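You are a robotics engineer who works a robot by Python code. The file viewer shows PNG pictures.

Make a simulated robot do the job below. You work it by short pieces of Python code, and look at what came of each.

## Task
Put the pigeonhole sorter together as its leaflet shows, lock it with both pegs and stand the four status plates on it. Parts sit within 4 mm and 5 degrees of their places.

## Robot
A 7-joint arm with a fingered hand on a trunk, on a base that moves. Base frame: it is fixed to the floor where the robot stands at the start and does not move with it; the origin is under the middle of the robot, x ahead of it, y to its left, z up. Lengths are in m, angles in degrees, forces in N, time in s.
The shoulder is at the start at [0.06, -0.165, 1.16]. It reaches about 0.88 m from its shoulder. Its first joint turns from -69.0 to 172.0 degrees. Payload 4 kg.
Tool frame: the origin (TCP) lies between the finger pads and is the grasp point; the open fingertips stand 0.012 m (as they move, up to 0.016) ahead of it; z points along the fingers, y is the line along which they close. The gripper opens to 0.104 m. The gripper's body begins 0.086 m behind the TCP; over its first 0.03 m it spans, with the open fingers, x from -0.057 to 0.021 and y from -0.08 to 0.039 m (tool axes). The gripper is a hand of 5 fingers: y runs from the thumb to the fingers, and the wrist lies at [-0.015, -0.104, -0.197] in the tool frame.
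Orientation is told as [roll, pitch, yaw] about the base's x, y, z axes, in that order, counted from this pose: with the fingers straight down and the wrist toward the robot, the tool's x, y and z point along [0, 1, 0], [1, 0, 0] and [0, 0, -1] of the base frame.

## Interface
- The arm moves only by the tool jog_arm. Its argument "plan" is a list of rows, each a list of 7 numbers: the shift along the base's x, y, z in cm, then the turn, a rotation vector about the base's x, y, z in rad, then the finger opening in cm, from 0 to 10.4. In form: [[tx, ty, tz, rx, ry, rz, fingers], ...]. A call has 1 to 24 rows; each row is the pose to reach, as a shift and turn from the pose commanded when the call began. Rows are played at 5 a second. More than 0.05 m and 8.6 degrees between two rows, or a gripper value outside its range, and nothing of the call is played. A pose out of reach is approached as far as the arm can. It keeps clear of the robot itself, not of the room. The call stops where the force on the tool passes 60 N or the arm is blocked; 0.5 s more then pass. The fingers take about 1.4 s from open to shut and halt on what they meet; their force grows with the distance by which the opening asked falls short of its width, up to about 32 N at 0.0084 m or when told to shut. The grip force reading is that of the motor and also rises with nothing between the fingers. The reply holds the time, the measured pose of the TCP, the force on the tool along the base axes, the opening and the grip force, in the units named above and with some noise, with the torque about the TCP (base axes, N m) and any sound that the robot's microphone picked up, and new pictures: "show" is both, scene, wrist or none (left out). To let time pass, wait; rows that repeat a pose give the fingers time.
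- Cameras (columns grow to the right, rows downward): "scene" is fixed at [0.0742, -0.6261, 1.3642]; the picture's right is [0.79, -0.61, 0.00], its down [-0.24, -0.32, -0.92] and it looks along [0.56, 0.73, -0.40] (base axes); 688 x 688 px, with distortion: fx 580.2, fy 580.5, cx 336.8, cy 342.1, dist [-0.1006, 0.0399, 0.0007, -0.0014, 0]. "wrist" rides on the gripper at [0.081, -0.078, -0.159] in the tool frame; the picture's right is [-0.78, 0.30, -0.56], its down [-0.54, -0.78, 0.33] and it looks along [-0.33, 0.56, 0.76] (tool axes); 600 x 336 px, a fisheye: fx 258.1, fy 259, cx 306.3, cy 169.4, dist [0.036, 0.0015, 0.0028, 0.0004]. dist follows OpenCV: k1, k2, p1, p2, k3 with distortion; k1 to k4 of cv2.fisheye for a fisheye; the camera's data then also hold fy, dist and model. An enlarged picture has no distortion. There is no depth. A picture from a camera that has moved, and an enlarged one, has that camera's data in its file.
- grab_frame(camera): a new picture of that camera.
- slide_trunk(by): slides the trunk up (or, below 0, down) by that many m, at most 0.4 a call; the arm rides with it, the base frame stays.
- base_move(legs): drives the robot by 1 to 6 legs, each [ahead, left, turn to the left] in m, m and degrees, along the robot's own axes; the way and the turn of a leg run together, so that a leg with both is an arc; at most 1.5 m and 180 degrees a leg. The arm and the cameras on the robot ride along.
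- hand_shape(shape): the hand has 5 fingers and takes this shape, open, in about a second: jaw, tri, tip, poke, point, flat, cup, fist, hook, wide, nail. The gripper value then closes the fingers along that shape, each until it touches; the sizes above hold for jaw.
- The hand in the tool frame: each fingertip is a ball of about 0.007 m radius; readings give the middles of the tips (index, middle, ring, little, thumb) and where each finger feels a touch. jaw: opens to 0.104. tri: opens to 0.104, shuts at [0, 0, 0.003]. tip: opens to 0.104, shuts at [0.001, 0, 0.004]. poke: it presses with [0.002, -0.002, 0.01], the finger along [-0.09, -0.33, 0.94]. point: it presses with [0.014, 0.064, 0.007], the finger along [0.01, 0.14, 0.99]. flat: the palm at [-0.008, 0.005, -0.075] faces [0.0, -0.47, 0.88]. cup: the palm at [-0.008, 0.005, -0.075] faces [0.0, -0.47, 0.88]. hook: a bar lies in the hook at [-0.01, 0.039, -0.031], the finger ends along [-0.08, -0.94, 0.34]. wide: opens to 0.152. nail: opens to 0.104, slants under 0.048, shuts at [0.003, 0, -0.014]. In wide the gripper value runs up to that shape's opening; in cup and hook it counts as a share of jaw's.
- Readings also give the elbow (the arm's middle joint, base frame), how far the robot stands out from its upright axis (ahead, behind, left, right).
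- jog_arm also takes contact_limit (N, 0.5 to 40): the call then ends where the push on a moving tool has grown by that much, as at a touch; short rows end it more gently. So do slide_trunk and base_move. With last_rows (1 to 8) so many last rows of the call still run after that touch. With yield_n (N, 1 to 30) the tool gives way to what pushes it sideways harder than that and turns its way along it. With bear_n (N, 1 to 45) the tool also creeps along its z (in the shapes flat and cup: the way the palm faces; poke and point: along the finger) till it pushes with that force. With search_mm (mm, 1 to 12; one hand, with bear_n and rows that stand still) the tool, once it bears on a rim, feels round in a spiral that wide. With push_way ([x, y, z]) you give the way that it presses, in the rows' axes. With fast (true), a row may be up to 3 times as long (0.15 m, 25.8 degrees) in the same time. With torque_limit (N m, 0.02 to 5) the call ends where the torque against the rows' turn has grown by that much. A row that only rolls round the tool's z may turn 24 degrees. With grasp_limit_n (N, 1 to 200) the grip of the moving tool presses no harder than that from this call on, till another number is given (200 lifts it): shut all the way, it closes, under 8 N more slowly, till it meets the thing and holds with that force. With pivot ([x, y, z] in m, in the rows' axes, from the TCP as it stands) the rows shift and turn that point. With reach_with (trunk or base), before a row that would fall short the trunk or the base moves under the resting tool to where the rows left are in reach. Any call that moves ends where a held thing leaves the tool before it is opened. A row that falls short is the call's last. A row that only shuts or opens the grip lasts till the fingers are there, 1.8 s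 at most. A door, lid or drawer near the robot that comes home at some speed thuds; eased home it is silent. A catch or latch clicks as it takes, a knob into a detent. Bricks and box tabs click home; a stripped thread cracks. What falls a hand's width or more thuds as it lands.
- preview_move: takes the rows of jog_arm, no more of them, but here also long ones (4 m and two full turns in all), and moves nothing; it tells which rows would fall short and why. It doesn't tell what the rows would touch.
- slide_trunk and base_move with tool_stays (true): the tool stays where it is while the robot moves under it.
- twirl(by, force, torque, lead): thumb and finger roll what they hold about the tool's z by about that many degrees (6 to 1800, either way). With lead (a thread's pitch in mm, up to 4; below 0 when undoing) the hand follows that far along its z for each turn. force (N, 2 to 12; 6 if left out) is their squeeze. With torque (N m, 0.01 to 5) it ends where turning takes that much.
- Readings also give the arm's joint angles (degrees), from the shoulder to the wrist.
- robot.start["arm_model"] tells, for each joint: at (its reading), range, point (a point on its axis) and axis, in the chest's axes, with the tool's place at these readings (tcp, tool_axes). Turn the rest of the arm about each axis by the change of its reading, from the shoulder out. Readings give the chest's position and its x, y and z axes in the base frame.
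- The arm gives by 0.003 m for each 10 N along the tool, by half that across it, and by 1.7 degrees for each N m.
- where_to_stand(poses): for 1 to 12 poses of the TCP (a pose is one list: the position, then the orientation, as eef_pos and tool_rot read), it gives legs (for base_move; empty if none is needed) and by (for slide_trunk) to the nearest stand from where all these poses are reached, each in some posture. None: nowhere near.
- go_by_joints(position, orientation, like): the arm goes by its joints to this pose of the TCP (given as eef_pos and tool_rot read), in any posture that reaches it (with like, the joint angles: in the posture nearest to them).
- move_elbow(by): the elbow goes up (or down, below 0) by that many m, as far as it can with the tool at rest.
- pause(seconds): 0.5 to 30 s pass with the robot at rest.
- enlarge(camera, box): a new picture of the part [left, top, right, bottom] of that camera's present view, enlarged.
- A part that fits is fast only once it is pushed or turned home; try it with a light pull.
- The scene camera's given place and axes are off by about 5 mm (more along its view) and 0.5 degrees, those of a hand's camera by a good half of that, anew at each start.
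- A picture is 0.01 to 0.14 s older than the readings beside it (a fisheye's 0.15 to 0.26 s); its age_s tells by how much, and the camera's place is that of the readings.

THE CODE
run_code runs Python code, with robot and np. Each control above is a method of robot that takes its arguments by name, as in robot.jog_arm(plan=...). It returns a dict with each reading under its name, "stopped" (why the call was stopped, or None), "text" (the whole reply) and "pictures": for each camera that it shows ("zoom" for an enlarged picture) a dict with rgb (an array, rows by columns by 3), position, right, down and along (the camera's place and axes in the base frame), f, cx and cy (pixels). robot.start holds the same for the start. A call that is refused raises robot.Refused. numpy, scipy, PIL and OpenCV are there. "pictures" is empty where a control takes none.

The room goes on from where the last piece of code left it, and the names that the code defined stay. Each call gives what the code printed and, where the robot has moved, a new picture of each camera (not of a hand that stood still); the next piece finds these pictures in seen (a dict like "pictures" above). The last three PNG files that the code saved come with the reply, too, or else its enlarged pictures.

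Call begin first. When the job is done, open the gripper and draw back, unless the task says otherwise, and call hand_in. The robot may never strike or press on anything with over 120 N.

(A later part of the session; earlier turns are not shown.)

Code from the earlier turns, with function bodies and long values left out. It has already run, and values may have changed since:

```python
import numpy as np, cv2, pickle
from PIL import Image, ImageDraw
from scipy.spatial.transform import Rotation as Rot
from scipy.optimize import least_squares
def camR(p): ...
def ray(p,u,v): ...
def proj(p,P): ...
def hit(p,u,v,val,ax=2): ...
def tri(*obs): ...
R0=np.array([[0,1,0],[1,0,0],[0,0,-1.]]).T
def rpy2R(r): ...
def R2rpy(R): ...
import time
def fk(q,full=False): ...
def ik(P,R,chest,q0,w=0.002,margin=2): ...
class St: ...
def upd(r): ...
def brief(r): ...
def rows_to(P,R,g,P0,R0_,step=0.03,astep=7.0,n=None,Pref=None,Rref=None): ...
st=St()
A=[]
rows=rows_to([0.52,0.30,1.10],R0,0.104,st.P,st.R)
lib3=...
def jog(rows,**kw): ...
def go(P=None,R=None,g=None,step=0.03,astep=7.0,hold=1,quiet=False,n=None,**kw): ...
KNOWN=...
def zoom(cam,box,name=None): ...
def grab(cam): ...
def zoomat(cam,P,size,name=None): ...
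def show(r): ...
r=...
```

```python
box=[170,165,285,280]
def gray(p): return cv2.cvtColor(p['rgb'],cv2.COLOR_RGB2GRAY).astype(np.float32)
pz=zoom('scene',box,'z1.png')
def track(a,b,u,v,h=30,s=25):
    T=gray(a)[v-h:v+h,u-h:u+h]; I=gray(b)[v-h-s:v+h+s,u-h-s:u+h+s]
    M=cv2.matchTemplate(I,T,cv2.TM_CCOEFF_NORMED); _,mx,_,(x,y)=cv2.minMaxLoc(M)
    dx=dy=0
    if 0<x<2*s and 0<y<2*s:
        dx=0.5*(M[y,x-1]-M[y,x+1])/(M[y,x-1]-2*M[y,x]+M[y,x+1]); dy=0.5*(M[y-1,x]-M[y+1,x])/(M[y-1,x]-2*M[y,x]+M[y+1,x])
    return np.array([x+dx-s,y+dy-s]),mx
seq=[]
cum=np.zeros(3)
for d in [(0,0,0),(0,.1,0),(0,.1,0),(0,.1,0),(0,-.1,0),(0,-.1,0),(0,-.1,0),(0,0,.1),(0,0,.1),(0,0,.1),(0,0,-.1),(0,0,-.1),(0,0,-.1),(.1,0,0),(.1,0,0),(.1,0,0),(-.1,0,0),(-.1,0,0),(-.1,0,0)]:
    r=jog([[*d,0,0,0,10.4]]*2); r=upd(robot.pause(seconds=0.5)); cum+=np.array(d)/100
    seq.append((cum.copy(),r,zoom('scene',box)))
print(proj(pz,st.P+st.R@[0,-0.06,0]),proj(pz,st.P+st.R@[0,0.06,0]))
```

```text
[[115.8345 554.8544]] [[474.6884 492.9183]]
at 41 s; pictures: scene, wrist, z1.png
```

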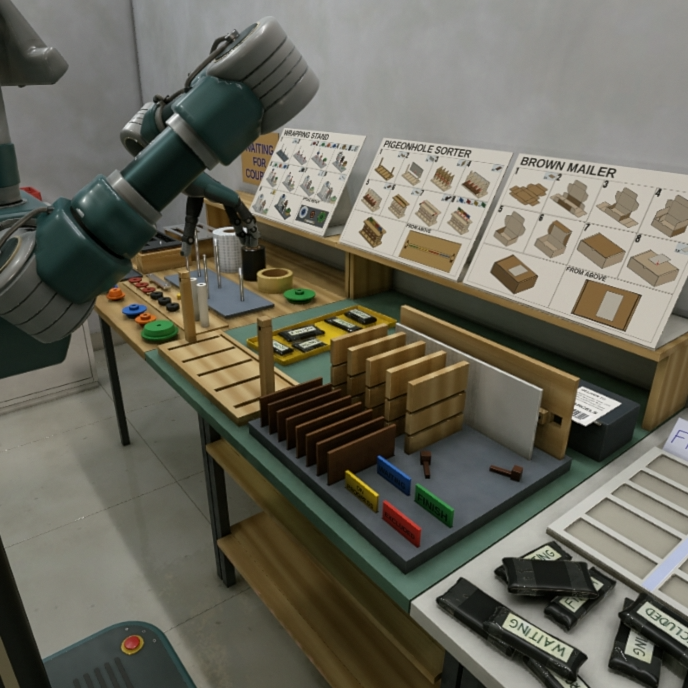

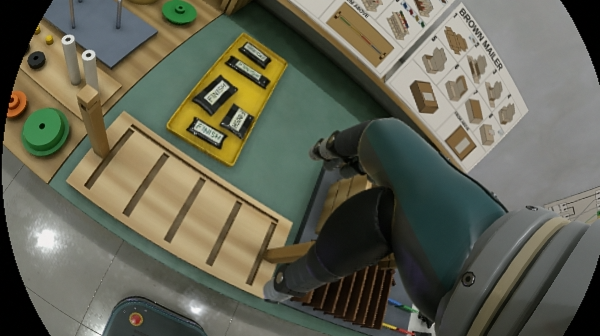

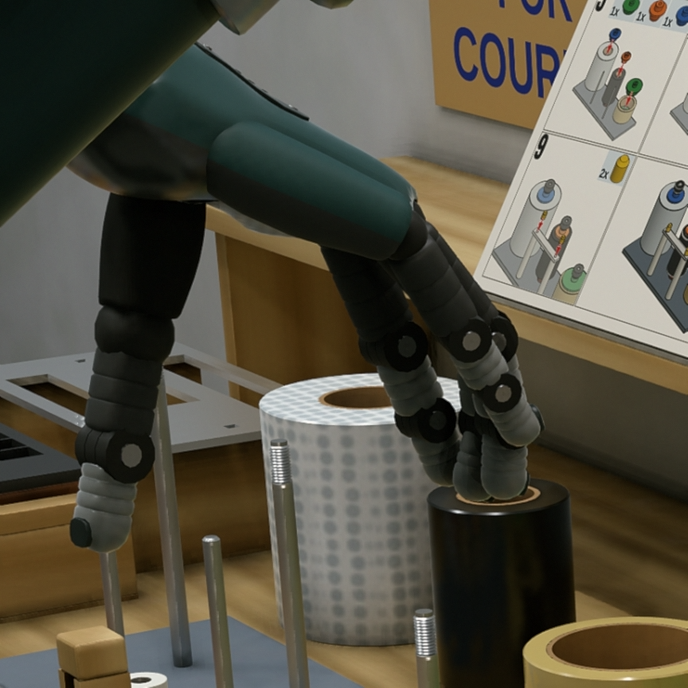

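```python
c0,r0,p0=seq[0]
def tp(r): return np.array(r['eef_pos'])+rpy2R(r['tool_rot'])@[0,-0.06,-0.025]
b=proj(p0,tp(r0))[0]; sc_=1.05/p0['f']*1000
for c,r,p in seq:
    d,mx=track(p0,p,118,455)
    pf,Rf=fk(np.array(r['joint angles'])); Cx=np.array(r['chest axes']).T; pf=Cx@pf+r['chest position']
    print('cmd',((proj(p0,tp(r0)+c)[0]-b)*sc_).round(1),'read',((proj(p0,tp(r))[0]-b)*sc_).round(1),'img',(d*sc_).round(1),' read-cmd',((np.array(r['eef_pos'])-c-r0['eef_pos'])*1000).round(1),'read-fk',((r['eef_pos']-pf)*1000).round(1))
```

```text
cmd [0. 0.] read [0. 0.] img [-0.  0.]  read-cmd [0. 0. 0.] read-fk [ 1.2 -1.  -2. ]
cmd [-0.4 -0.2] read [ 0.1 -1.6] img [-1.3 -0.6]  read-cmd [ 0.6 -0.1  1.3] read-fk [ 2.4 -1.  -1.5]
cmd [-0.9 -0.4] read [ 0.1 -1.6] img [-1.2 -0.6]  read-cmd [ 0.6 -1.1  1.3] read-fk [ 2.4 -1.  -1.5]
cmd [-1.3 -0.6] read [-0.8 -3. ] img [-1.9 -1.3]  read-cmd [ 0.2 -1.4  2.5] read-fk [ 2.3 -1.3 -0.6]
cmd [-0.9 -0.4] read [ 0.3 -2. ] img [-1.6 -0.8]  read-cmd [ 0.3 -2.4  1.9] read-fk [ 2.7 -2.1 -1.1]
cmd [-0.4 -0.2] read [-1.8 -1.9] img [-1.3 -1.3]  read-cmd [-2.2 -2.5  2.4] read-fk [ 0.2 -1.8 -1.9]
cmd [0. 0.] read [-1.1 -1.5] img [-0.6 -1. ]  read-cmd [-1.8 -2.1  2.1] read-fk [ 0.4 -1.8 -1.2]
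cmd [-0.1 -1. ] read [ 1.3 -3.1] img [ 0.1 -2. ]  read-cmd [ 1.1 -1.3  2. ] read-fk [ 2.  -0.9 -1.2]
cmd [-0.2 -2.1] read [-0.7 -4.2] img [-0.5 -2.8]  read-cmd [-0.3 -0.2  2.1] read-fk [ 1.6 -0.5 -1.2]
cmd [-0.3 -3.2] read [ 1.1 -4.5] img [-0.5 -4.3]  read-cmd [ 1.2 -0.9  1.3] read-fk [ 3.2 -0.7 -2.3]
cmd [-0.2 -2.1] read [ 0.6 -2.8] img [ 0.3 -2.9]  read-cmd [ 0.  -2.1  1.1] read-fk [ 1.3 -1.  -2.2]
cmd [-0.1 -1. ] read [ 0.6 -2.9] img [ 0.2 -3. ]  read-cmd [ 0.  -2.1  2.2] read-fk [ 1.3 -1.  -2.1]
cmd [0. 0.] read [ 1.5 -3.7] img [ 0.1 -1.9]  read-cmd [ 1.3 -1.3  3.6] read-fk [ 2.2 -1.4 -1.3]
cmd [ 1.  -0.2] read [ 1.5 -3.7] img [ 0.2 -1.9]  read-cmd [ 0.3 -1.4  3.6] read-fk [ 2.2 -1.5 -1.3]
cmd [ 2.  -0.3] read [ 1.4 -2.9] img [ 1.7 -1.6]  read-cmd [-0.4 -0.3  2.6] read-fk [ 1.7 -0.6 -1.1]
cmd [ 3.  -0.5] read [ 2.5 -2.4] img [ 2.5 -1.5]  read-cmd [-0.4 -0.2  1.9] read-fk [ 1.6 -0.2 -1.9]
cmd [ 2.  -0.3] read [ 3.1 -2.1] img [ 2.  -1.2]  read-cmd [ 1.  -0.7  1.7] read-fk [ 2.  -0.8 -2.1]
cmd [ 1.  -0.2] read [ 2.2 -2.6] img [ 1.4 -0.6]  read-cmd [ 0.8 -1.5  2.5] read-fk [ 2.  -0.7 -0.5]
cmd [0. 0.] read [ 0.1 -2.6] img [-0.5 -1.2]  read-cmd [-0.5 -2.   2.9] read-fk [ 1.5 -1.  -0.6]
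at 41 s; pictures: none, as the robot has not moved
```

```python
VA=[zoom('wrist',[60,80,180,200],'z1.png'),zoom('wrist',[120,140,240,260],'z2.png'),zoom('wrist',[185,185,305,305],'z3.png')]
for p in VA: print({k:v for k,v in p.items() if k!='rgb'})
```

```text
{'position': array([0.4429, 0.3785, 1.26  ]), 'right': array([ 0.3015, -0.7746,  0.556 ]), 'down': array([-0.7747, -0.5389, -0.3308]), 'along': array([ 0.5558, -0.331 , -0.7625]), 'f': 694.4, 'cx': 967.5, 'cy': 417.7, 'age_s': 0.185, 'tcp': array([0.5197, 0.2976, 1.0999]), 'R': array([[-0.0052,  1.    , -0.0017],
       [ 1.    ,  0.0052, -0.    ],
       [ 0.    , -0.0017, -1.    ]]), 'cam': 'wrist'}
{'position': array([0.4429, 0.3785, 1.26  ]), 'right': array([ 0.3015, -0.7746,  0.556 ]), 'down': array([-0.7747, -0.5389, -0.3308]), 'along': array([ 0.5558, -0.331 , -0.7625]), 'f': 946.7, 'cx': 849.1, 'cy': 158.2, 'age_s': 0.185, 'tcp': array([0.5197, 0.2976, 1.0999]), 'R': array([[-0.0052,  1.    , -0.0017],
       [ 1.    ,  0.0052, -0.    ],
       [ 0.    , -0.0017, -1.    ]]), 'cam': 'wrist'}
{'position': array([0.4429, 0.3785, 1.26  ]), 'right': array([ 0.3015, -0.7746,  0.556 ]), 'down': array([-0.7747, -0.5389, -0.3308]), 'along': array([ 0.5558, -0.331 , -0.7625]), 'f': 1080.5, 'cx': 601.4, 'cy': -65.3, 'age_s': 0.185, 'tcp': array([0.5197, 0.2976, 1.0999]), 'R': array([[-0.0052,  1.    , -0.0017],
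       [ 1.    ,  0.0052, -0.    ],
       [ 0.    , -0.0017, -1.    ]]), 'cam': 'wrist'}
at 41 s; pictures: z1.png, z2.png, z3.png
```

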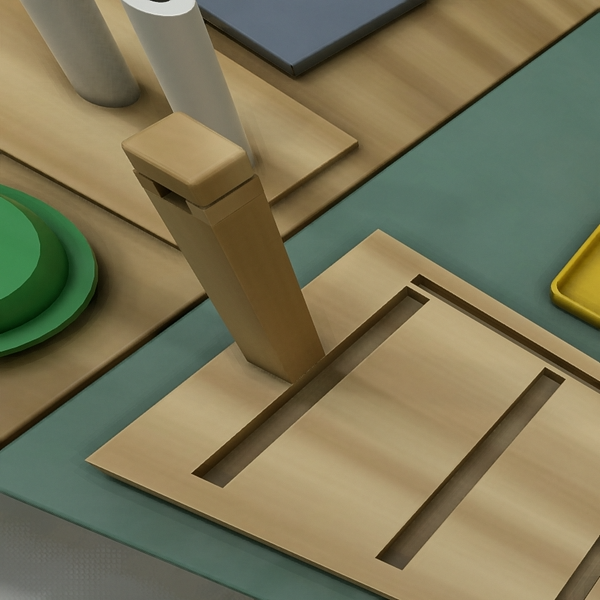

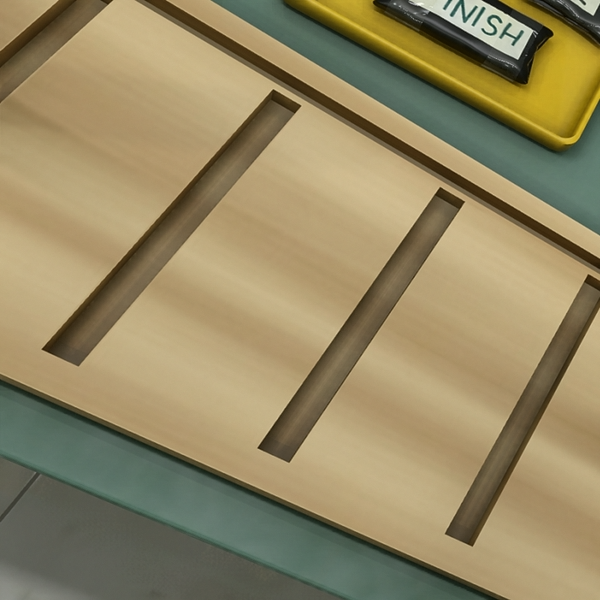

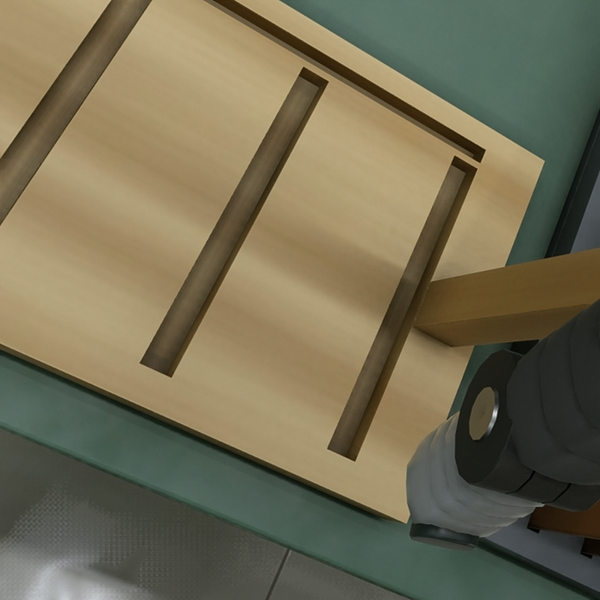

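```python
Z=0.838
for i,pts in enumerate([[(85,460),(378,229),(191,472),(222,488),(408,286),(431,298),(412,280),(420,274),(245,361),(293,384),(326,355),(375,558),(403,570),(546,367),(565,378)],
 [(42,350),(79,366),(274,90),(301,106),(258,448),(290,462),(441,187),(465,202),(445,533),(472,546)],
 [(139,363),(171,377),(304,67),(328,82),(328,449),(355,461),(454,156),(477,168),(485,150),(480,163),(545,161),(413,325),(452,347),(430,282)]]):
    for uv in pts: print(i,uv,hit(VA[i],*uv,Z)[:2]*1000)
```

```text
0 (85, 460) [478.4691 554.3487]
0 (378, 229) [631.0847 552.8912]
0 (191, 472) [490.2309 526.047 ]
0 (222, 488) [489.4847 513.6304]
0 (408, 286) [611.9795 523.8471]
0 (431, 298) [612.6062 512.4724]
0 (412, 280) [615.993  524.6906]
0 (420, 274) [621.1975 524.2962]
0 (245, 361) [540.9918 545.1598]
0 (293, 384) [541.5053 525.3011]
0 (326, 355) [560.4945 525.197 ]
0 (375, 558) [488.8925 450.0451]
0 (403, 570) [489.0855 437.6792]
0 (546, 367) [611.3343 448.5238]
0 (565, 378) [611.3173 437.408 ]
1 (42, 350) [488.8309 449.7812]
1 (79, 366) [488.977  437.7659]
1 (274, 90) [610.8901 448.4256]
1 (301, 106) [610.7284 436.7501]
1 (258, 448) [488.3666 374.202 ]
1 (290, 462) [488.4482 362.1121]
1 (441, 187) [610.6205 372.8769]
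1 (465, 202) [610.1523 360.9776]
1 (445, 533) [487.8529 298.7417]
1 (472, 546) [487.5381 286.8185]
2 (139, 363) [487.5574 299.0153]
2 (171, 377) [487.625  286.8699]
2 (304, 67) [609.7493 297.3778]
2 (328, 82) [609.3082 285.7286]
2 (328, 449) [486.9912 222.7271]
2 (355, 461) [486.99   211.0312]
2 (454, 156) [608.7173 222.1541]
2 (477, 168) [609.1968 210.1717]
2 (485, 150) [618.1899 209.888 ]
2 (480, 163) [611.8532 209.7553]
2 (545, 161) [628.131  180.7249]
2 (413, 325) [539.2178 210.1205]
2 (452, 347) [538.4096 190.7818]
2 (430, 282) [557.1084 210.3486]
at 41 s; pictures: none, as the robot has not moved
```

```python
lib4 = r'''
def resync():
    st.C=st.P.copy(); st.CR=st.R.copy(); st.var=1.0; st.rvar=1.0; st.lastP=st.P.copy()
def filt(dist,ang):
    st.var+=0.01+dist*2.0; st.rvar+=0.005+ang*0.01+dist*0.5
    if np.linalg.norm(st.P-st.lastP)>0.0003:
        k=st.var/(st.var+1); st.C=st.C+k*(st.P-st.C); st.var*=1-k
        if ang>0.5 or dist>0.02:
            k=st.rvar/(st.rvar+1); st.CR=Rot.from_rotvec(k*Rot.from_matrix(st.R@st.CR.T).as_rotvec()).as_matrix()@st.CR; st.rvar*=1-k
    st.lastP=st.P.copy()
def report(r,quiet=False):
    if not quiet or r['stopped']: brief(r)
    extra=[l for l in r['text'].split('\n') if l.split(':')[0] not in KNOWN]
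    if extra: print('   ',extra)
def play(rows,free=True,**kw):
    r=jog(rows,**kw); L=np.array(rows[-1])
    if r['stopped'] or any(k in kw for k in ('bear_n','yield_n','search_mm')): resync()
    else:
        st.C=st.C+L[:3]/100; st.CR=Rot.from_rotvec(L[3:6]).as_matrix()@st.CR
        if free:
            if np.linalg.norm(st.C-st.P)>0.005 or np.degrees(Rot.from_matrix(st.R@st.CR.T).magnitude())>1.5:
                print('   !! off aim',((st.P-st.C)*1000).round(1),np.degrees(Rot.from_matrix(st.R@st.CR.T).as_rotvec()).round(1)); r['off']=True
            else: filt(np.linalg.norm(L[:3])/100,np.degrees(np.linalg.norm(L[3:6])))
    return r
def go(P=None,R=None,g=None,step=0.03,astep=7.0,hold=1,quiet=False,n=None,free=True,**kw):
    P=st.C.copy() if P is None else np.array(P,float)
    if R is None: R=st.CR.copy()
    elif np.shape(R)==(3,): R=rpy2R(R)
    if g is not None: st.g=g
    while True:
        rows=rows_to(P,R,st.g,st.C,st.CR,step,astep,n=n)
        last=len(rows)+hold<=24
        r=play(rows+[rows[-1]]*hold if last else rows[:20],free=free,**kw)
        if last or r['stopped'] or r.get('off'): break
        n=None
    report(r,quiet)
    return r
def rel(d,**kw): return go(st.C+np.array(d,float),**kw)
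def prev(P,R):
    if np.shape(R)==(3,): R=rpy2R(R)
    rows=rows_to(P,R,st.g,st.C,st.CR,0.04,8)
    if len(rows)>24: rows=rows_to(P,R,st.g,st.C,st.CR,n=24)
    t=robot.preview_move(plan=rows)['text']; return t.split('\nfingertips')[0]
def wait(s=0.5):
    return upd(robot.pause(seconds=s))
def tag(p,cam):
    p['tcp']=st.P.copy(); p['R']=st.R.copy(); p['C']=st.C.copy(); p['CR']=st.CR.copy(); p['cam']=cam; return p
def zoom(cam,box,name=None):
    p=robot.enlarge(camera=cam,box=[int(round(b)) for b in box])['pictures']['zoom']
    if name: Image.fromarray(p['rgb']).save(name)
    return tag(p,cam)
def grab(cam): return tag(robot.grab_frame(camera=cam)['pictures'][cam],cam)
def tiles(cam,pts,size=110):
    p=grab(cam); uv=proj(p,pts); H,W=p['rgb'].shape[:2]
    uv=uv[(uv[:,0]>5)&(uv[:,0]<W-5)&(uv[:,1]>5)&(uv[:,1]<H-5)]; out=[]
    while len(uv):
        i=np.argmin(uv[:,0]+0.01*uv[:,1]); best=None
        for dy in np.linspace(-size+10,-10,6):
            l=int(np.clip(uv[i,0]-10,0,W-size)); t=int(np.clip(uv[i,1]+dy,0,H-size))
            m=(uv[:,0]>=l+4)&(uv[:,0]<=l+size-4)&(uv[:,1]>=t+4)&(uv[:,1]<=t+size-4)
            if m[i] and (best is None or m.sum()>best[0].sum()): best=(m,l,t)
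        if best is None: uv=np.delete(uv,i,0); continue
        m,l,t=best; out.append(zoom(cam,[l,t,l+size,t+size])); uv=uv[~m]
    return dict(raw=p,tiles=out,cam=cam)
'''
open('lib4.py','w').write(lib4); exec(lib4)
KNOWN.append("joints allow a turn about the tool's z of")
resync()
bp=np.array([[x,y,0.84] for x in np.linspace(0.478,0.628,4) for y in np.linspace(0.18,0.552,9)])
views=[]
wait(); views.append(tiles('wrist',bp))
for P,rpy in [([0.55,0.27,1.08],[0,0,45]),([0.60,0.36,1.10],[0,0,90]),([0.62,0.46,1.08],[0,0,90])]:
    print(prev(P,rpy))
```

```text
every row is in reach
every row is in reach
every row is in reach
at 42 s; pictures: scene, wrist, 128_zoom.png, 129_zoom.png, 130_zoom.png
```

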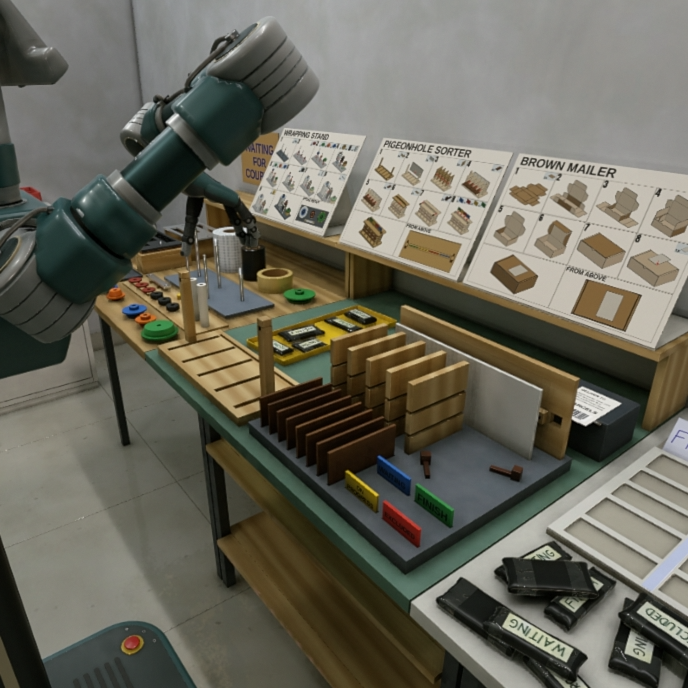

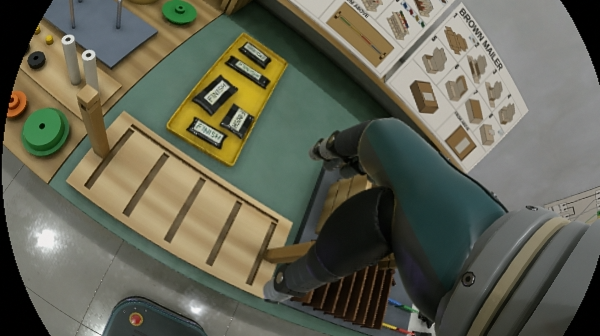

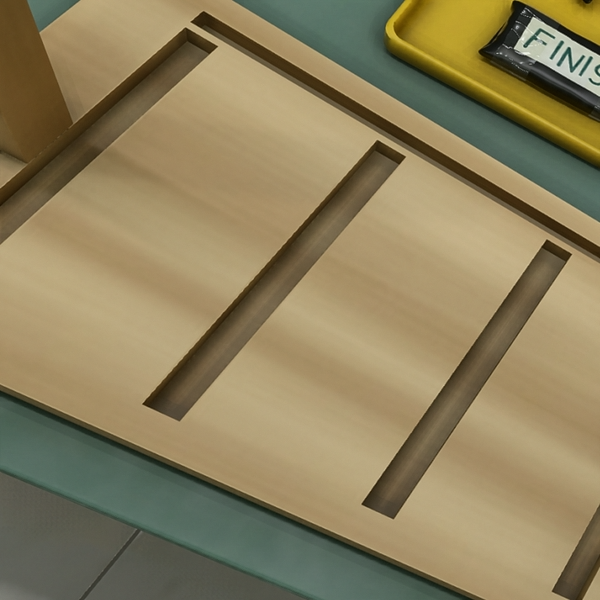

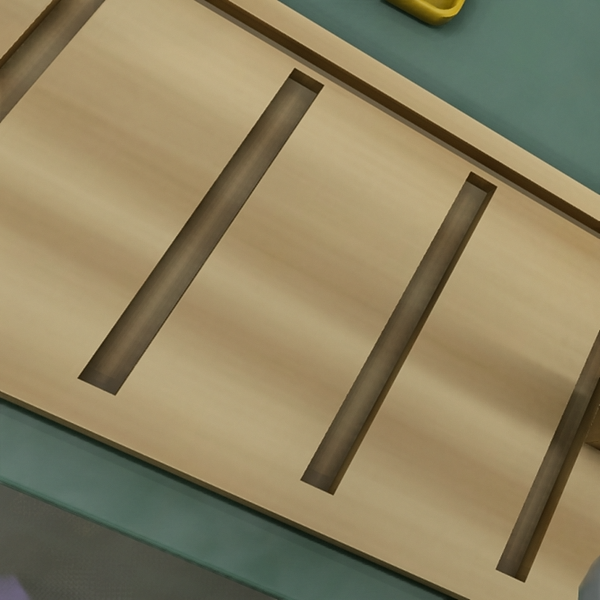

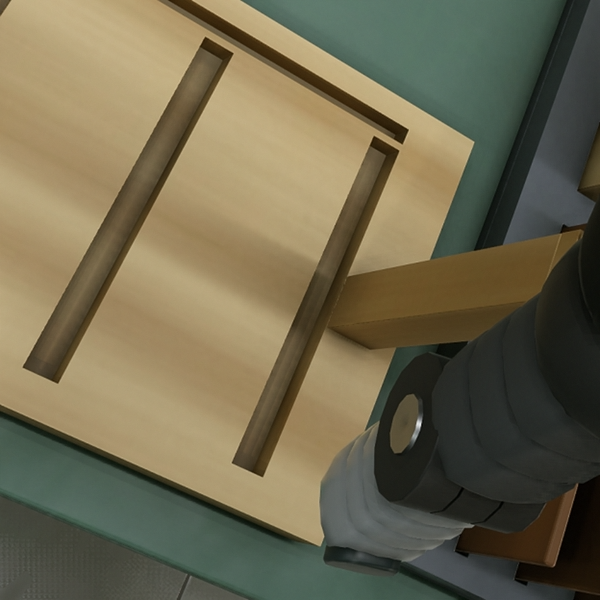

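```python
def sheet(ps,name,cols=2,scale=1.0):
    ims=[p['rgb'] if isinstance(p,dict) else p for p in ps]
    ims=[cv2.resize(i,None,fx=scale,fy=scale,interpolation=cv2.INTER_AREA) if scale!=1 else i for i in ims]
    h=max(i.shape[0] for i in ims); w=max(i.shape[1] for i in ims); rows=(len(ims)+cols-1)//cols
    S=np.zeros((rows*h,cols*w,3),np.uint8)
    for k,i in enumerate(ims): S[k//cols*h:k//cols*h+i.shape[0],k%cols*w:k%cols*w+i.shape[1]]=i
    Image.fromarray(S).save(name)
rp=np.array([[x,y,z] for x in np.linspace(0.48,0.81,6) for y in np.linspace(-0.24,0.14,7) for z in (0.84,0.95)])
for P,rpy in [([0.58,0.30,1.08],[0,0,45]),([0.60,0.40,1.10],[0,0,90]),([0.64,0.30,1.08],[0,0,90]),([0.62,0.2,1.08],[0,0,10]),([0.55,0.2,1.08],[0,0,-35])]:
    print(prev(P,rpy)); go(P,rpy,hold=2); wait(); views.append(tiles('wrist',bp))
sheet([v['raw'] for v in views],'z1.png')
```

```text
every row is in reach
t 43.9 P [0.5788, 0.302, 1.0791] rpy [0.3, -0.1, 44.8] F [0.2, 0.4, 0.3] M [0.02, 0.02, 0.02] w 0.1037 gf 0.0 q [117.2, 29.9, -98.7, 115.0, 87.5, -56.9, 46.6]   
every row is in reach
t 46.6 P [0.6011, 0.4005, 1.0992] rpy [0.1, -0.2, 89.9] F [0.3, -0.2, -0.4] M [-0.02, 0.01, -0.03] w 0.1037 gf 0.1 q [104.3, 13.1, -85.4, 85.1, 114.0, -63.1, -18.0]   
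every row is in reach
t 48.5 P [0.6385, 0.2994, 1.0792] rpy [-0.1, 0.1, 89.9] F [-0.1, -0.3, -0.5] M [-0.01, 0.01, -0.01] w 0.1037 gf 0.1 q [100.1, 25.8, -84.1, 87.2, 115.5, -67.9, -28.8]   
every row is in reach
t 52.0 P [0.6206, 0.2006, 1.0806] rpy [0.0, 0.2, 10.3] F [0.5, 0.0, -0.1] M [0.0, 0.0, -0.01] w 0.1037 gf 0.1 q [120.3, 37.7, -102.6, 117.5, 78.9, -72.2, 73.3]   
every row is in reach
t 54.5 P [0.5499, 0.1997, 1.0806] rpy [0.0, 0.1, -35.1] F [0.3, 0.6, 0.4] M [-0.02, 0.0, -0.01] w 0.1037 gf 0.1 q [126.2, 23.9, -102.9, 122.1, 90.4, -98.5, 127.5]
at 55 s; pictures: scene, wrist, z1.png
```

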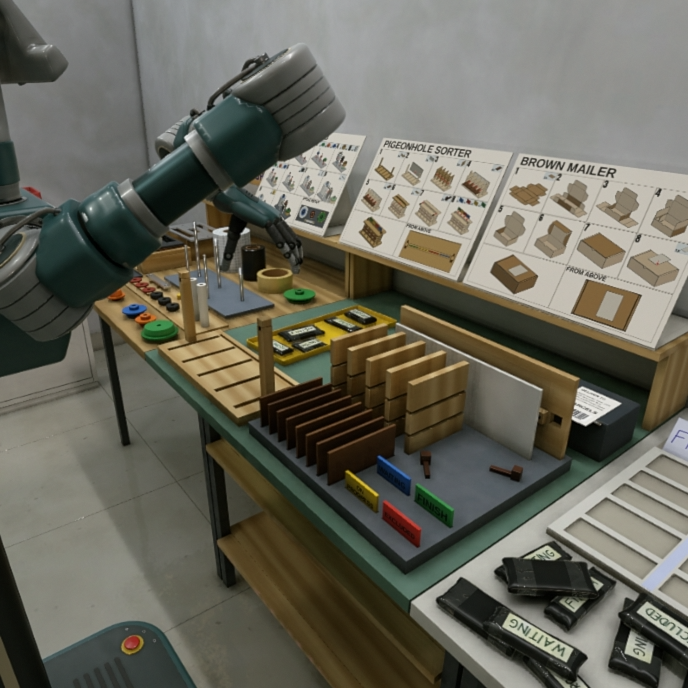

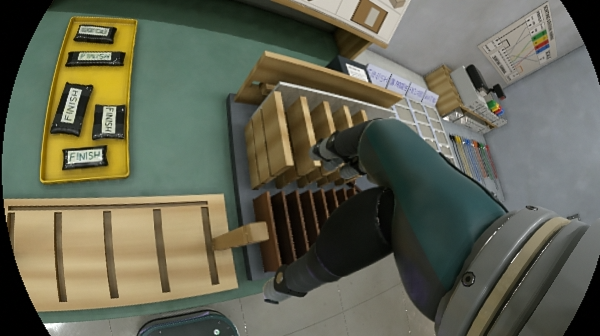

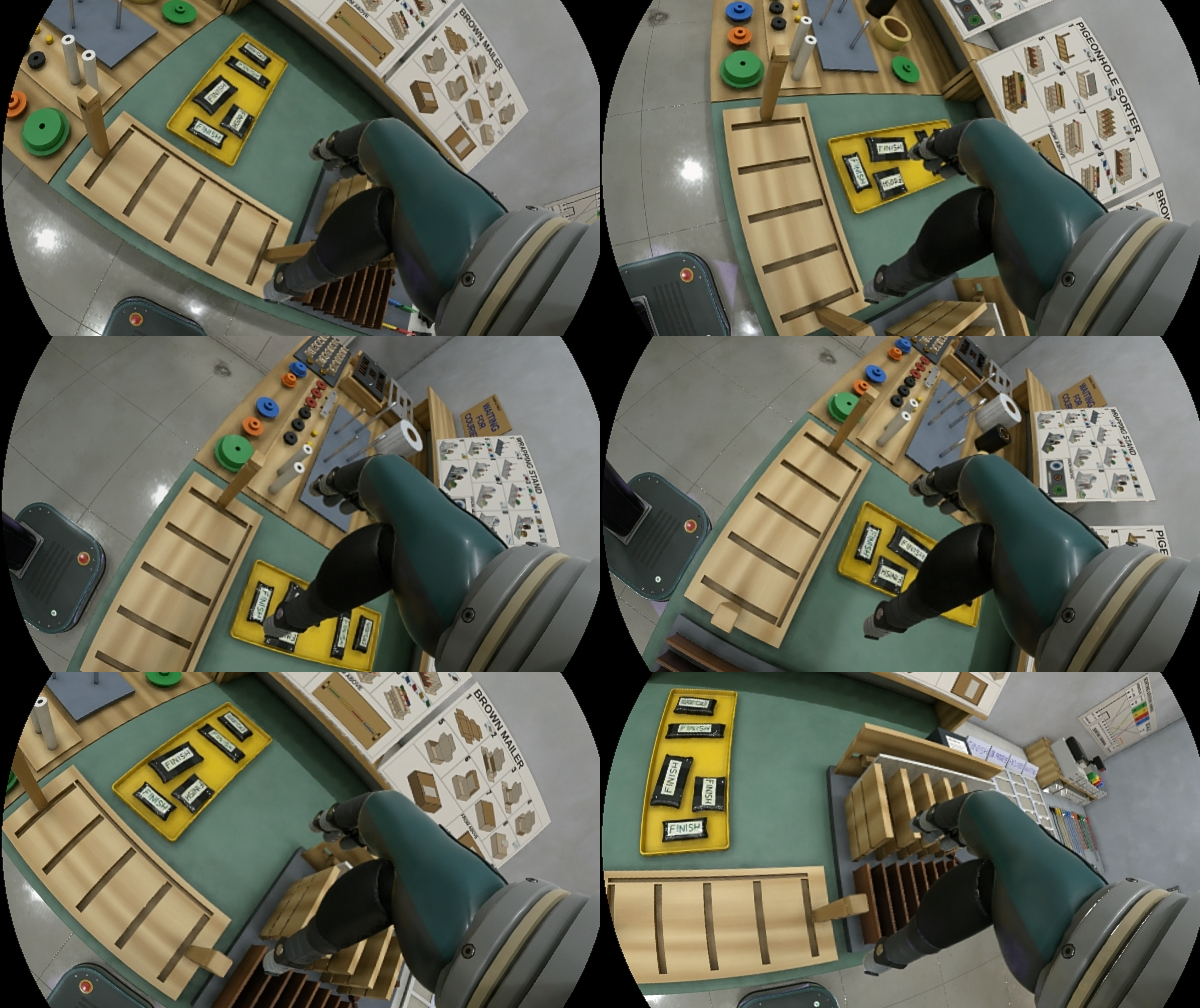

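```python
rviews=[]
for P,rpy in [([0.60,-0.02,1.08],[0,0,0]),([0.76,-0.10,1.08],[0,0,0]),([0.72,-0.22,1.07],[0,0,20]),([0.60,-0.18,1.06],[0,0,40]),([0.66,0.02,1.08],[0,0,80])]:
    t=prev(P,rpy); print(t)
    if not t.startswith('every'): continue
    go(P,rpy,hold=2); wait(); rviews.append(tiles('wrist',rp))
sheet([v['raw'] for v in rviews],'z1.png')
```

```text
every row is in reach
t 57.4 P [0.599, -0.0201, 1.0795] rpy [0.1, -0.1, -0.1] F [0.2, 0.2, 0.4] M [0.01, 0.02, -0.02] w 0.1037 gf 0.0 q [125.6, 73.0, -106.9, 124.0, 78.9, -75.3, 52.5]   
every row is in reach
t 60.0 P [0.7634, -0.1015, 1.0815] rpy [0.1, -0.1, -0.1] F [-0.3, -0.5, 0.2] M [-0.01, 0.01, 0.03] w 0.1037 gf 0.1 q [116.9, 58.6, -108.5, 84.2, 86.7, -62.4, 27.5]   
every row is in reach
t 62.0 P [0.7207, -0.2221, 1.0695] rpy [0.1, -0.1, 20.1] F [-0.6, 0.1, 0.6] M [-0.02, -0.01, -0.03] w 0.1037 gf 0.1 q [112.7, 69.5, -102.7, 71.4, 106.7, -65.5, -20.0]   
every row is in reach
t 64.1 P [0.6012, -0.1789, 1.0613] rpy [-0.5, -0.1, 39.9] F [-0.1, -0.2, 0.1] M [0.01, 0.02, 0.0] w 0.1037 gf 0.0 q [112.6, 86.4, -97.0, 95.6, 110.9, -72.8, -30.7]   
every row is in reach
t 66.9 P [0.6599, 0.0198, 1.0804] rpy [0.0, -0.1, 80.3] F [0.6, 0.4, 0.3] M [0.0, -0.01, 0.01] w 0.1037 gf 0.0 q [110.3, 57.5, -98.8, 86.8, 129.0, -75.4, -52.2]
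at 67 s; pictures: scene, wrist, z1.png
```

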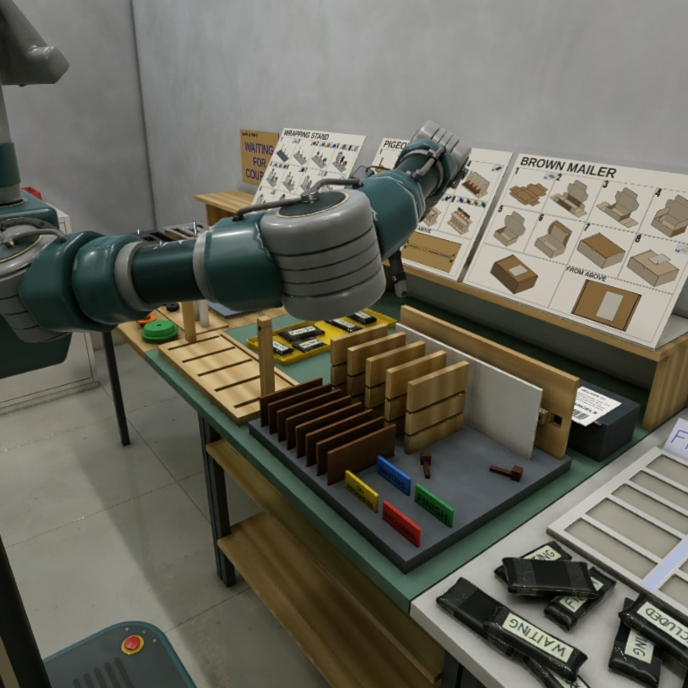

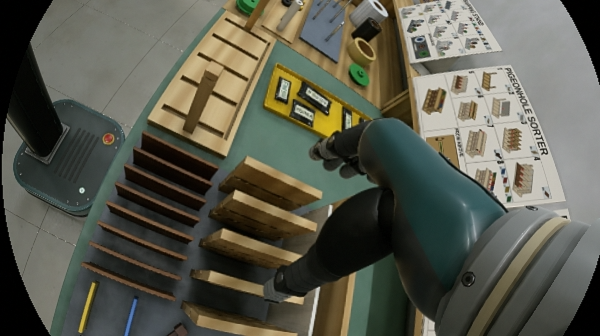

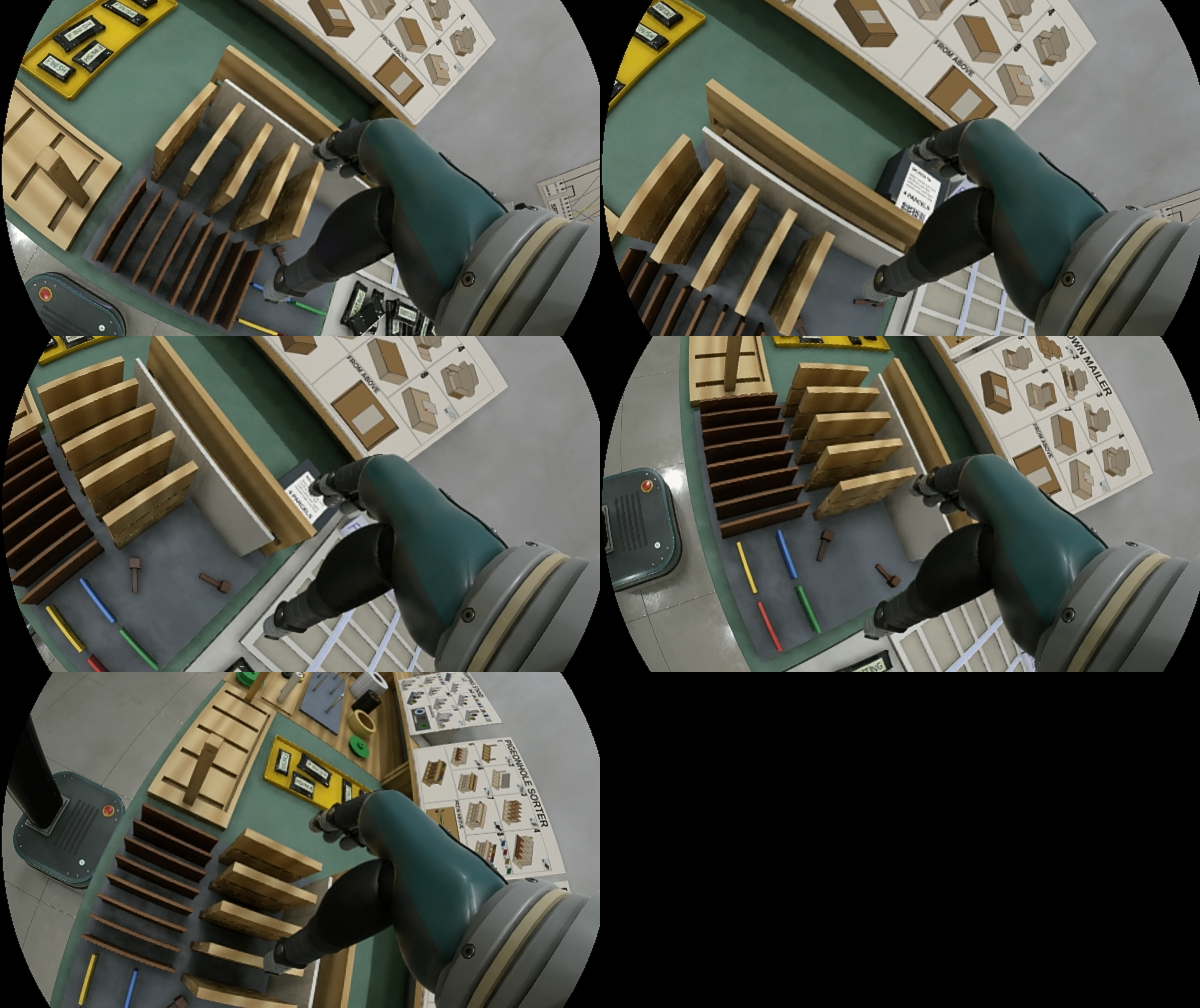

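```python
sv=tiles('scene',bp,115)
for v in views+rviews:
    p=v['raw']
    print((p['R'].T@(p['position']-p['tcp'])*1000).round(1),(p['CR'].T@(p['position']-p['C'])*1000).round(1),Rot.from_matrix(camR(p)@p['R']).as_rotvec(degrees=True).round(2),Rot.from_matrix(camR(p)@p['CR']).as_rotvec(degrees=True).round(2))
sheet(sv['tiles'],'z1.png',scale=0.5)
```

```text
[  81.4  -76.7 -160.1] [  81.3  -76.7 -160. ] [  38.58  -38.45 -143.63] [  38.58  -38.45 -143.63]
[  79.1  -78.7 -159. ] [  80.   -78.  -158.7] [  38.62  -38.61 -143.68] [  38.58  -38.68 -143.9 ]
[  80.7  -79.4 -159.6] [  80.2  -79.4 -159.1] [  38.7   -38.61 -143.53] [  38.82  -38.71 -143.53]
[  78.7  -79.8 -161.1] [  79.7  -80.1 -160.8] [  38.5   -38.39 -143.74] [  38.55  -38.14 -143.79]
[  79.5  -77.4 -161.2] [  79.6  -76.9 -161.6] [  38.57  -38.2  -143.63] [  38.47  -38.11 -143.52]
[  80.6  -79.1 -159.3] [  80.7  -78.8 -160.1] [  38.59  -38.62 -143.52] [  38.44  -38.45 -143.64]
[  80.5  -75.7 -160.6] [  80.4  -76.3 -160.3] [  38.67  -38.48 -143.59] [  38.65  -38.56 -143.65]
[  80.5  -79.3 -158.2] [  79.8  -77.7 -159. ] [  38.68  -38.47 -143.46] [  38.66  -38.56 -143.54]
[  81.7  -78.4 -161.5] [  79.6  -78.4 -161.6] [  38.68  -38.64 -143.55] [  38.49  -38.64 -143.68]
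[  80.6  -77.7 -158.1] [  81.6  -77.  -158.5] [  38.4   -38.4  -143.86] [  38.82  -38.36 -143.76]
[  81.   -78.7 -161.1] [  81.   -79.2 -161.4] [  38.69  -38.62 -143.58] [  38.63  -38.72 -143.42]
at 67 s; pictures: z1.png
```

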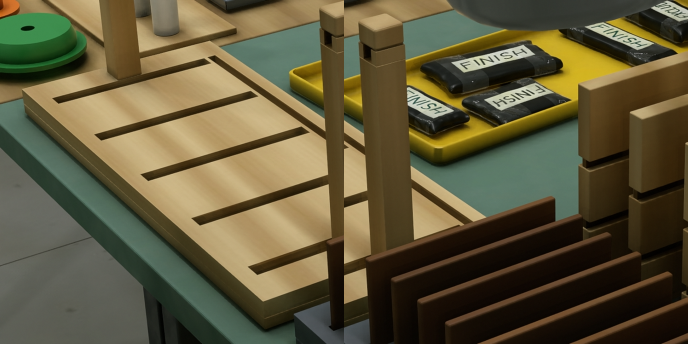

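```python
lib5 = r'''
from scipy.ndimage import map_coordinates, gaussian_filter1d
def rv(v): return Rot.from_rotvec(np.radians(v)).as_matrix()
def adj(p,x):
    """camera moved by x[:3] mm and turned by x[3:] deg, in its own axes"""
    M=camR(p); q=dict(p); q['position']=p['position']+M.T@np.array(x[:3])/1000
    M2=rv(x[3:6])@M; q['right'],q['down'],q['along']=M2; return q
def boxsegs(c,h,R=np.eye(3)):
    out=[]
    for a in range(3):
        b,d=(a+1)%3,(a+2)%3
        for s1 in(-1,1):
            for s2 in(-1,1):
                e=np.zeros((2,3)); e[0,a]=-h[a]; e[1,a]=h[a]; e[:,b]=s1*h[b]; e[:,d]=s2*h[d]; out.append(e@R.T+c)
    return out
def rect(c,hx,hy,R=np.eye(3),o=np.zeros(3)):
    k=np.array([[-hx,-hy,0],[hx,-hy,0],[hx,hy,0],[-hx,hy,0]])+c; k=k@R.T+o
    return [k[[i,(i+1)%4]] for i in range(4)]
def visible(o,P,boxes,shr=0.0004):
    ok=np.ones(len(P),bool)
    for c,h,R in boxes:
        oo=R.T@(o-c); d=(P-o)@R; hh=np.array(h)-shr
        with np.errstate(all='ignore'):
            t1=(-hh-oo)/d; t2=(hh-oo)/d
        tn=np.nanmax(np.minimum(t1,t2),1); tf=np.nanmin(np.maximum(t1,t2),1)
        ok&=~((tn<tf)&(tn<1)&(tf>0))
    return ok
HANDPOLY=np.array([[255,290],[272,262],[305,245],[325,210],[350,188],[318,172],[303,152],[318,134],[370,114],[405,116],[515,200],[600,200],[600,336],[410,336],[388,268],[290,310],[262,308]],np.float32)
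def measure(p,pc,segs,search,boxes=(),raw=None,poly=None,minstr=2.5,spacing=14):
    """p: picture, pc: corrected camera. returns idx, s, normal, uv"""
    if '_f' not in p: p['_f']=cv2.GaussianBlur(np.sqrt(p['rgb'].astype(np.float32)*255),(0,0),0.8)
    I=p['_f']; H,W=I.shape[:2]; segs=np.asarray(segs); idx=[]; ss=[]
    M=camR(pc); front=((segs-pc['position'])@M[2]).min(1)>0.01
    A=proj(pc,segs[:,0]); B=proj(pc,segs[:,1]); L=np.linalg.norm(B-A,axis=1)
    for i in np.where(front&(L>9))[0]:
        n=int(np.clip(L[i]/spacing,2,80)); m=min(0.3,6/L[i]); s=np.linspace(m,1-m,n); idx+=[i]*n; ss+=list(s)
    E=(np.zeros(0,int),np.zeros(0),np.zeros((0,2)),np.zeros((0,2)))
    if not idx: return E
    idx=np.array(idx); ss=np.array(ss); P=segs[idx,0]+(segs[idx,1]-segs[idx,0])*ss[:,None]; uv=proj(pc,P)
    b=search+5; ok=(uv[:,0]>b)&(uv[:,0]<W-b)&(uv[:,1]>b)&(uv[:,1]<H-b)
    ok&=visible(pc['position'],P,boxes)
    if raw is not None and poly is not None:
        q=dict(raw); q.update({k:pc[k] for k in('position','right','down','along')}); ru=proj(q,P)
        ok&=np.array([cv2.pointPolygonTest(poly,(float(a),float(b_)),False)<0 for a,b_ in ru])
    idx,ss,uv=idx[ok],ss[ok],uv[ok]
    if not len(idx): return E
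    T=(B-A)[idx]/L[idx,None]; N=np.c_[-T[:,1],T[:,0]]
    d=np.arange(-search-2,search+2.01,0.5); t=np.arange(-3,3.1,1.5)
    X=uv[:,None,None,:]+d[None,:,None,None]*N[:,None,None,:]+t[None,None,:,None]*T[:,None,None,:]
    pr=np.stack([map_coordinates(I[...,c],[X[...,1],X[...,0]],order=1,mode='nearest').mean(2) for c in range(3)],-1)
    g=np.linalg.norm(gaussian_filter1d(pr,1.2,axis=1,order=1),axis=-1)*2/np.sqrt(3)
    pk=np.zeros_like(g,bool); pk[:,1:-1]=(g[:,1:-1]>=g[:,2:])&(g[:,1:-1]>=g[:,:-2])
    sc=g*pk*np.exp(-0.5*(d/(0.6*search))**2)*(abs(d)<=search); j=np.clip(sc.argmax(1),1,len(d)-2); r=np.arange(len(j))
    g0,g1,g2=g[r,j-1],g[r,j],g[r,j+1]; off=d[j]+0.5*np.clip(0.5*(g0-g2)/np.minimum(g0-2*g1+g2,-1e-6),-1,1)
    ok=(g1>minstr)&(sc[r,j]>0)
    return idx[ok],ss[ok],N[ok],(uv+off[:,None]*N)[ok]
def resid(pc,segs,m):
    idx,ss,N,uv=m
    if not len(idx): return np.zeros(0)
    P=segs[idx,0]+(segs[idx,1]-segs[idx,0])*ss[:,None]; return ((proj(pc,P)-uv)*N).sum(1)
def overlay(p,pc,segs,boxes=(),m=None,col=(255,0,255),img=None):
    I=p['rgb'].copy() if img is None else img; M=camR(pc)
    for e in segs:
        if ((e-pc['position'])@M[2]).min()<0.01: continue
        n=int(np.clip(np.linalg.norm(np.diff(proj(pc,e),axis=0))/5,3,400))
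        P=e[0]+(e[1]-e[0])*np.linspace(0,1,n)[:,None]; uv=proj(pc,P)[visible(pc['position'],P,boxes)]
        for u,v in uv:
            if 0<=u<I.shape[1]-1 and 0<=v<I.shape[0]-1: I[int(round(v)),int(round(u))]=col
    if m is not None:
        for u,v in m[3]: cv2.circle(I,(int(round(u)),int(round(v))),1,(0,255,0),-1)
    return I
'''
open('lib5.py','w').write(lib5); exec(lib5)
# base model: x,y,z(top),yaw, hx,hy, pitch, ghx, ghy, gx, bx, bhx, bhy  (mm)
def base_model(b):
    o=np.array(b[:3])/1000; R=rv([0,0,b[3]]); hx,hy,pit,ghx,ghy,gx,bx,bhx,bhy=np.array(b[4:13])/1000
    s=rect(np.zeros(3),hx,hy,R,o)
    for k in range(-2,3): s+=rect(np.array([gx,k*pit,0]),ghx,ghy,R,o)
    s+=rect(np.array([bx,0,0]),bhx,bhy,R,o)
    bo=[(o+R@[gx,sg*0.166,0.08],(0.0115,0.0115,0.082),R) for sg in(-1,1)]
    return np.array(s),bo
b0=np.array([553,367.5,840,-0.45,75.5,186,75.4,61,6,-4,64.5,3,157])
allv=views+[sv]
RACKOCC=[(np.array([0.55,0.03,0.86]),(0.075,0.11,0.05),np.eye(3))]
def cams(x):
    out=[]
    for k,v in enumerate(allv):
        if v['cam']=='scene': c=x[19:25]
        else: c=x[13:19]+x[25+6*k:31+6*k]
        out.append([adj(p,c) for p in v['tiles']])
    return out
x=np.r_[b0,np.zeros(12+6*len(views))]
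segs,bo=base_model(x)
sheet([overlay(v['tiles'][1],v['tiles'][1],segs,bo) for v in allv],'z1.png',cols=3,scale=0.6)
```

```text
at 67 s; pictures: z1.png
```

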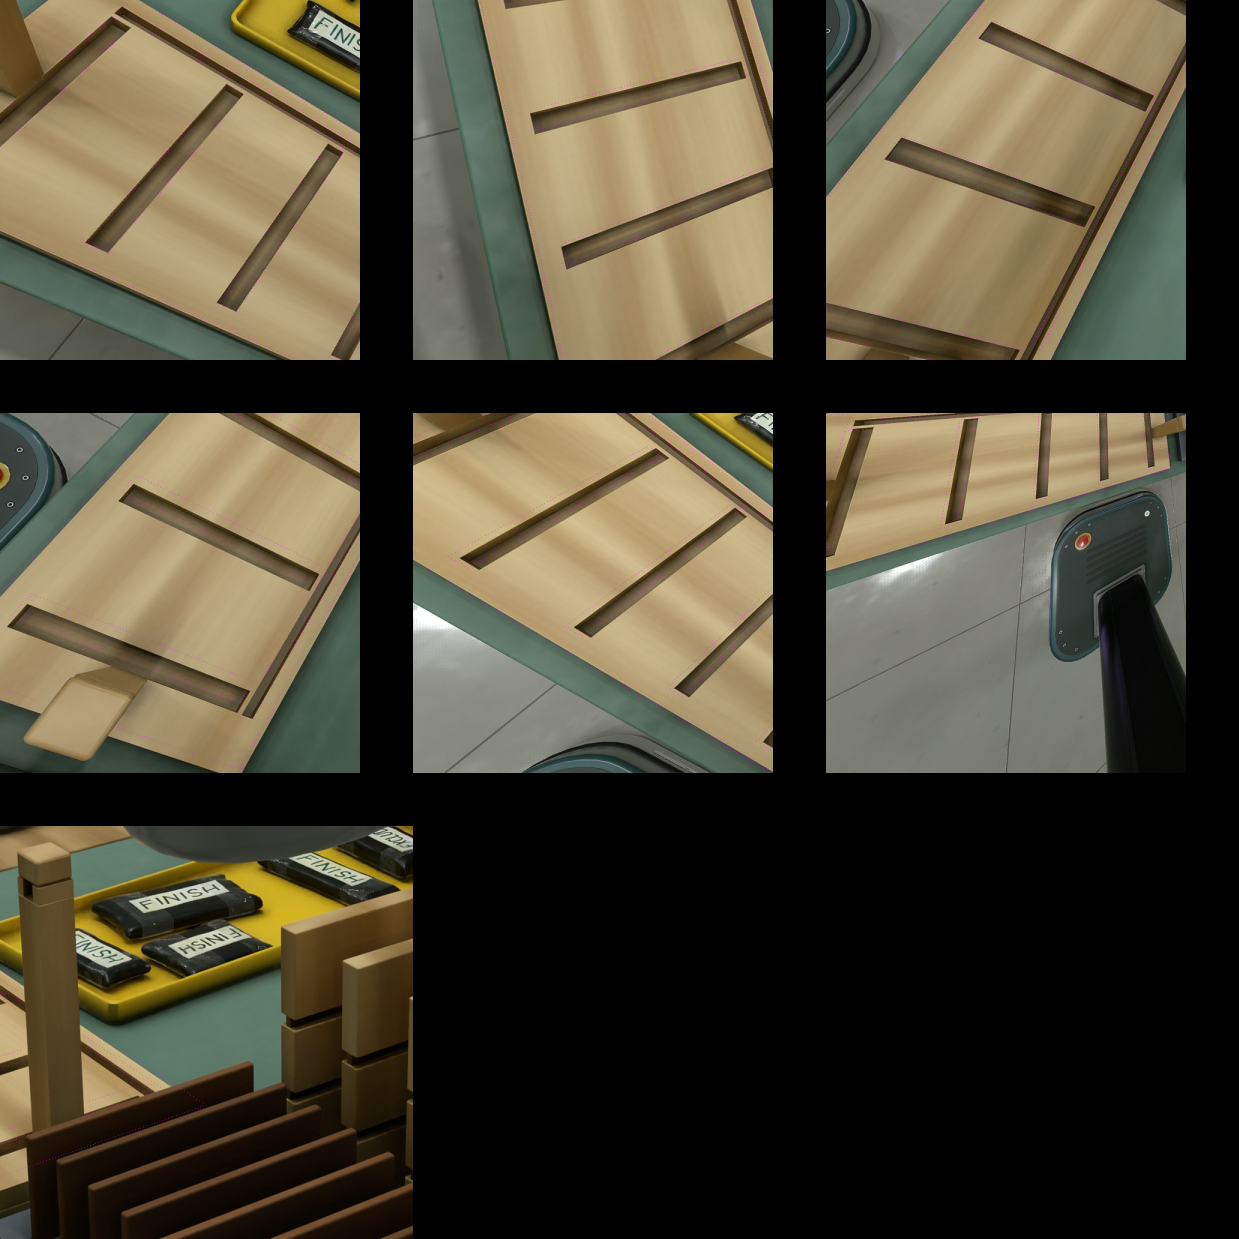

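```python
def fitcal(x,search,use=None,fs=1.0):
    segs,bo=base_model(x); C=cams(x); Ms=[]
    for v,cs in zip(allv,C):
        w=v['cam']=='wrist'
        ms=[]
        for p,pc in zip(v['tiles'],cs):
            m=measure(p,pc,segs,search,bo+([] if w else RACKOCC),v['raw'] if w else None,HANDPOLY)
            if use is not None: k=np.isin(m[0],use); m=tuple(a[k] for a in m)
            ms.append(m)
        Ms.append(ms)
    def f(x):
        segs,_=base_model(x); r=[resid(pc,segs,m) for cs,ms in zip(cams(x),Ms) for pc,m in zip(cs,ms)]
        r=np.concatenate(r); r=np.sign(r)*np.sqrt(2*fs*fs*(np.sqrt(1+(r/fs)**2)-1))*0.5
        return np.r_[r,(x[:13]-b0)/20,x[13:19]/[3,3,3,.3,.3,.3],x[19:25]/[5,5,8,.5,.5,.5],(x[25:].reshape(-1,6)/[.8,.8,.8,.12,.12,.12]).ravel()]
    s=least_squares(f,x,max_nfev=15); x=s.x; segs,_=base_model(x)
    print(search,[np.median(abs(np.concatenate([resid(pc,segs,m) for pc,m in zip(cs,ms)]))).round(2).item() for cs,ms in zip(cams(x),Ms)])
    return x,Ms
t=time.time()
x,Ms=fitcal(x,22,use=[0,1,2,3]+[4+4*k+j for k in range(5) for j in(1,3)],fs=3)
for s_ in (12,7,4,3): x,Ms=fitcal(x,s_)
print(time.time()-t); print(x[:13].round(2)); print(x[13:25].reshape(2,6).round(2)); print(x[25:].reshape(-1,6).round(2))
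segs,bo=base_model(x); C=cams(x)
sheet([overlay(allv[k]['tiles'][i],C[k][i],segs,bo,Ms[k][i]) for k,i in[(3,1),(6,0)]],'z1.png')
```

```text
22 [0.34, 0.53, 0.35, 0.94, 0.52, 0.19, 0.95]
12 [0.21, 0.27, 0.2, 0.4, 0.22, 0.16, 0.3]
7 [0.07, 0.13, 0.06, 0.1, 0.06, 0.07, 0.23]
4 [0.07, 0.13, 0.07, 0.06, 0.05, 0.08, 0.23]
3 [0.07, 0.13, 0.07, 0.06, 0.05, 0.08, 0.23]
36.87673258781433
[555.12 366.63 824.51  -0.59  79.03 192.01  78.    62.99   6.3   -3.99  65.28   3.41 162.51]
[[ 0.94  1.08 -0.33  0.01  0.06 -0.07]
 [-0.3  -0.14  1.32  0.51 -0.28  0.01]]
[[-0.23  0.55  0.08  0.04 -0.01  0.  ]
 [ 0.59 -0.02 -0.47 -0.05  0.05  0.05]
 [ 0.59 -0.23 -0.61  0.07  0.02  0.01]
 [-0.29  0.02  0.36 -0.04  0.01  0.02]
 [-0.83  0.04  0.78  0.01 -0.04 -0.06]
 [ 0.24 -0.28 -0.16 -0.03 -0.02 -0.02]]
at 67 s; pictures: z1.png
```

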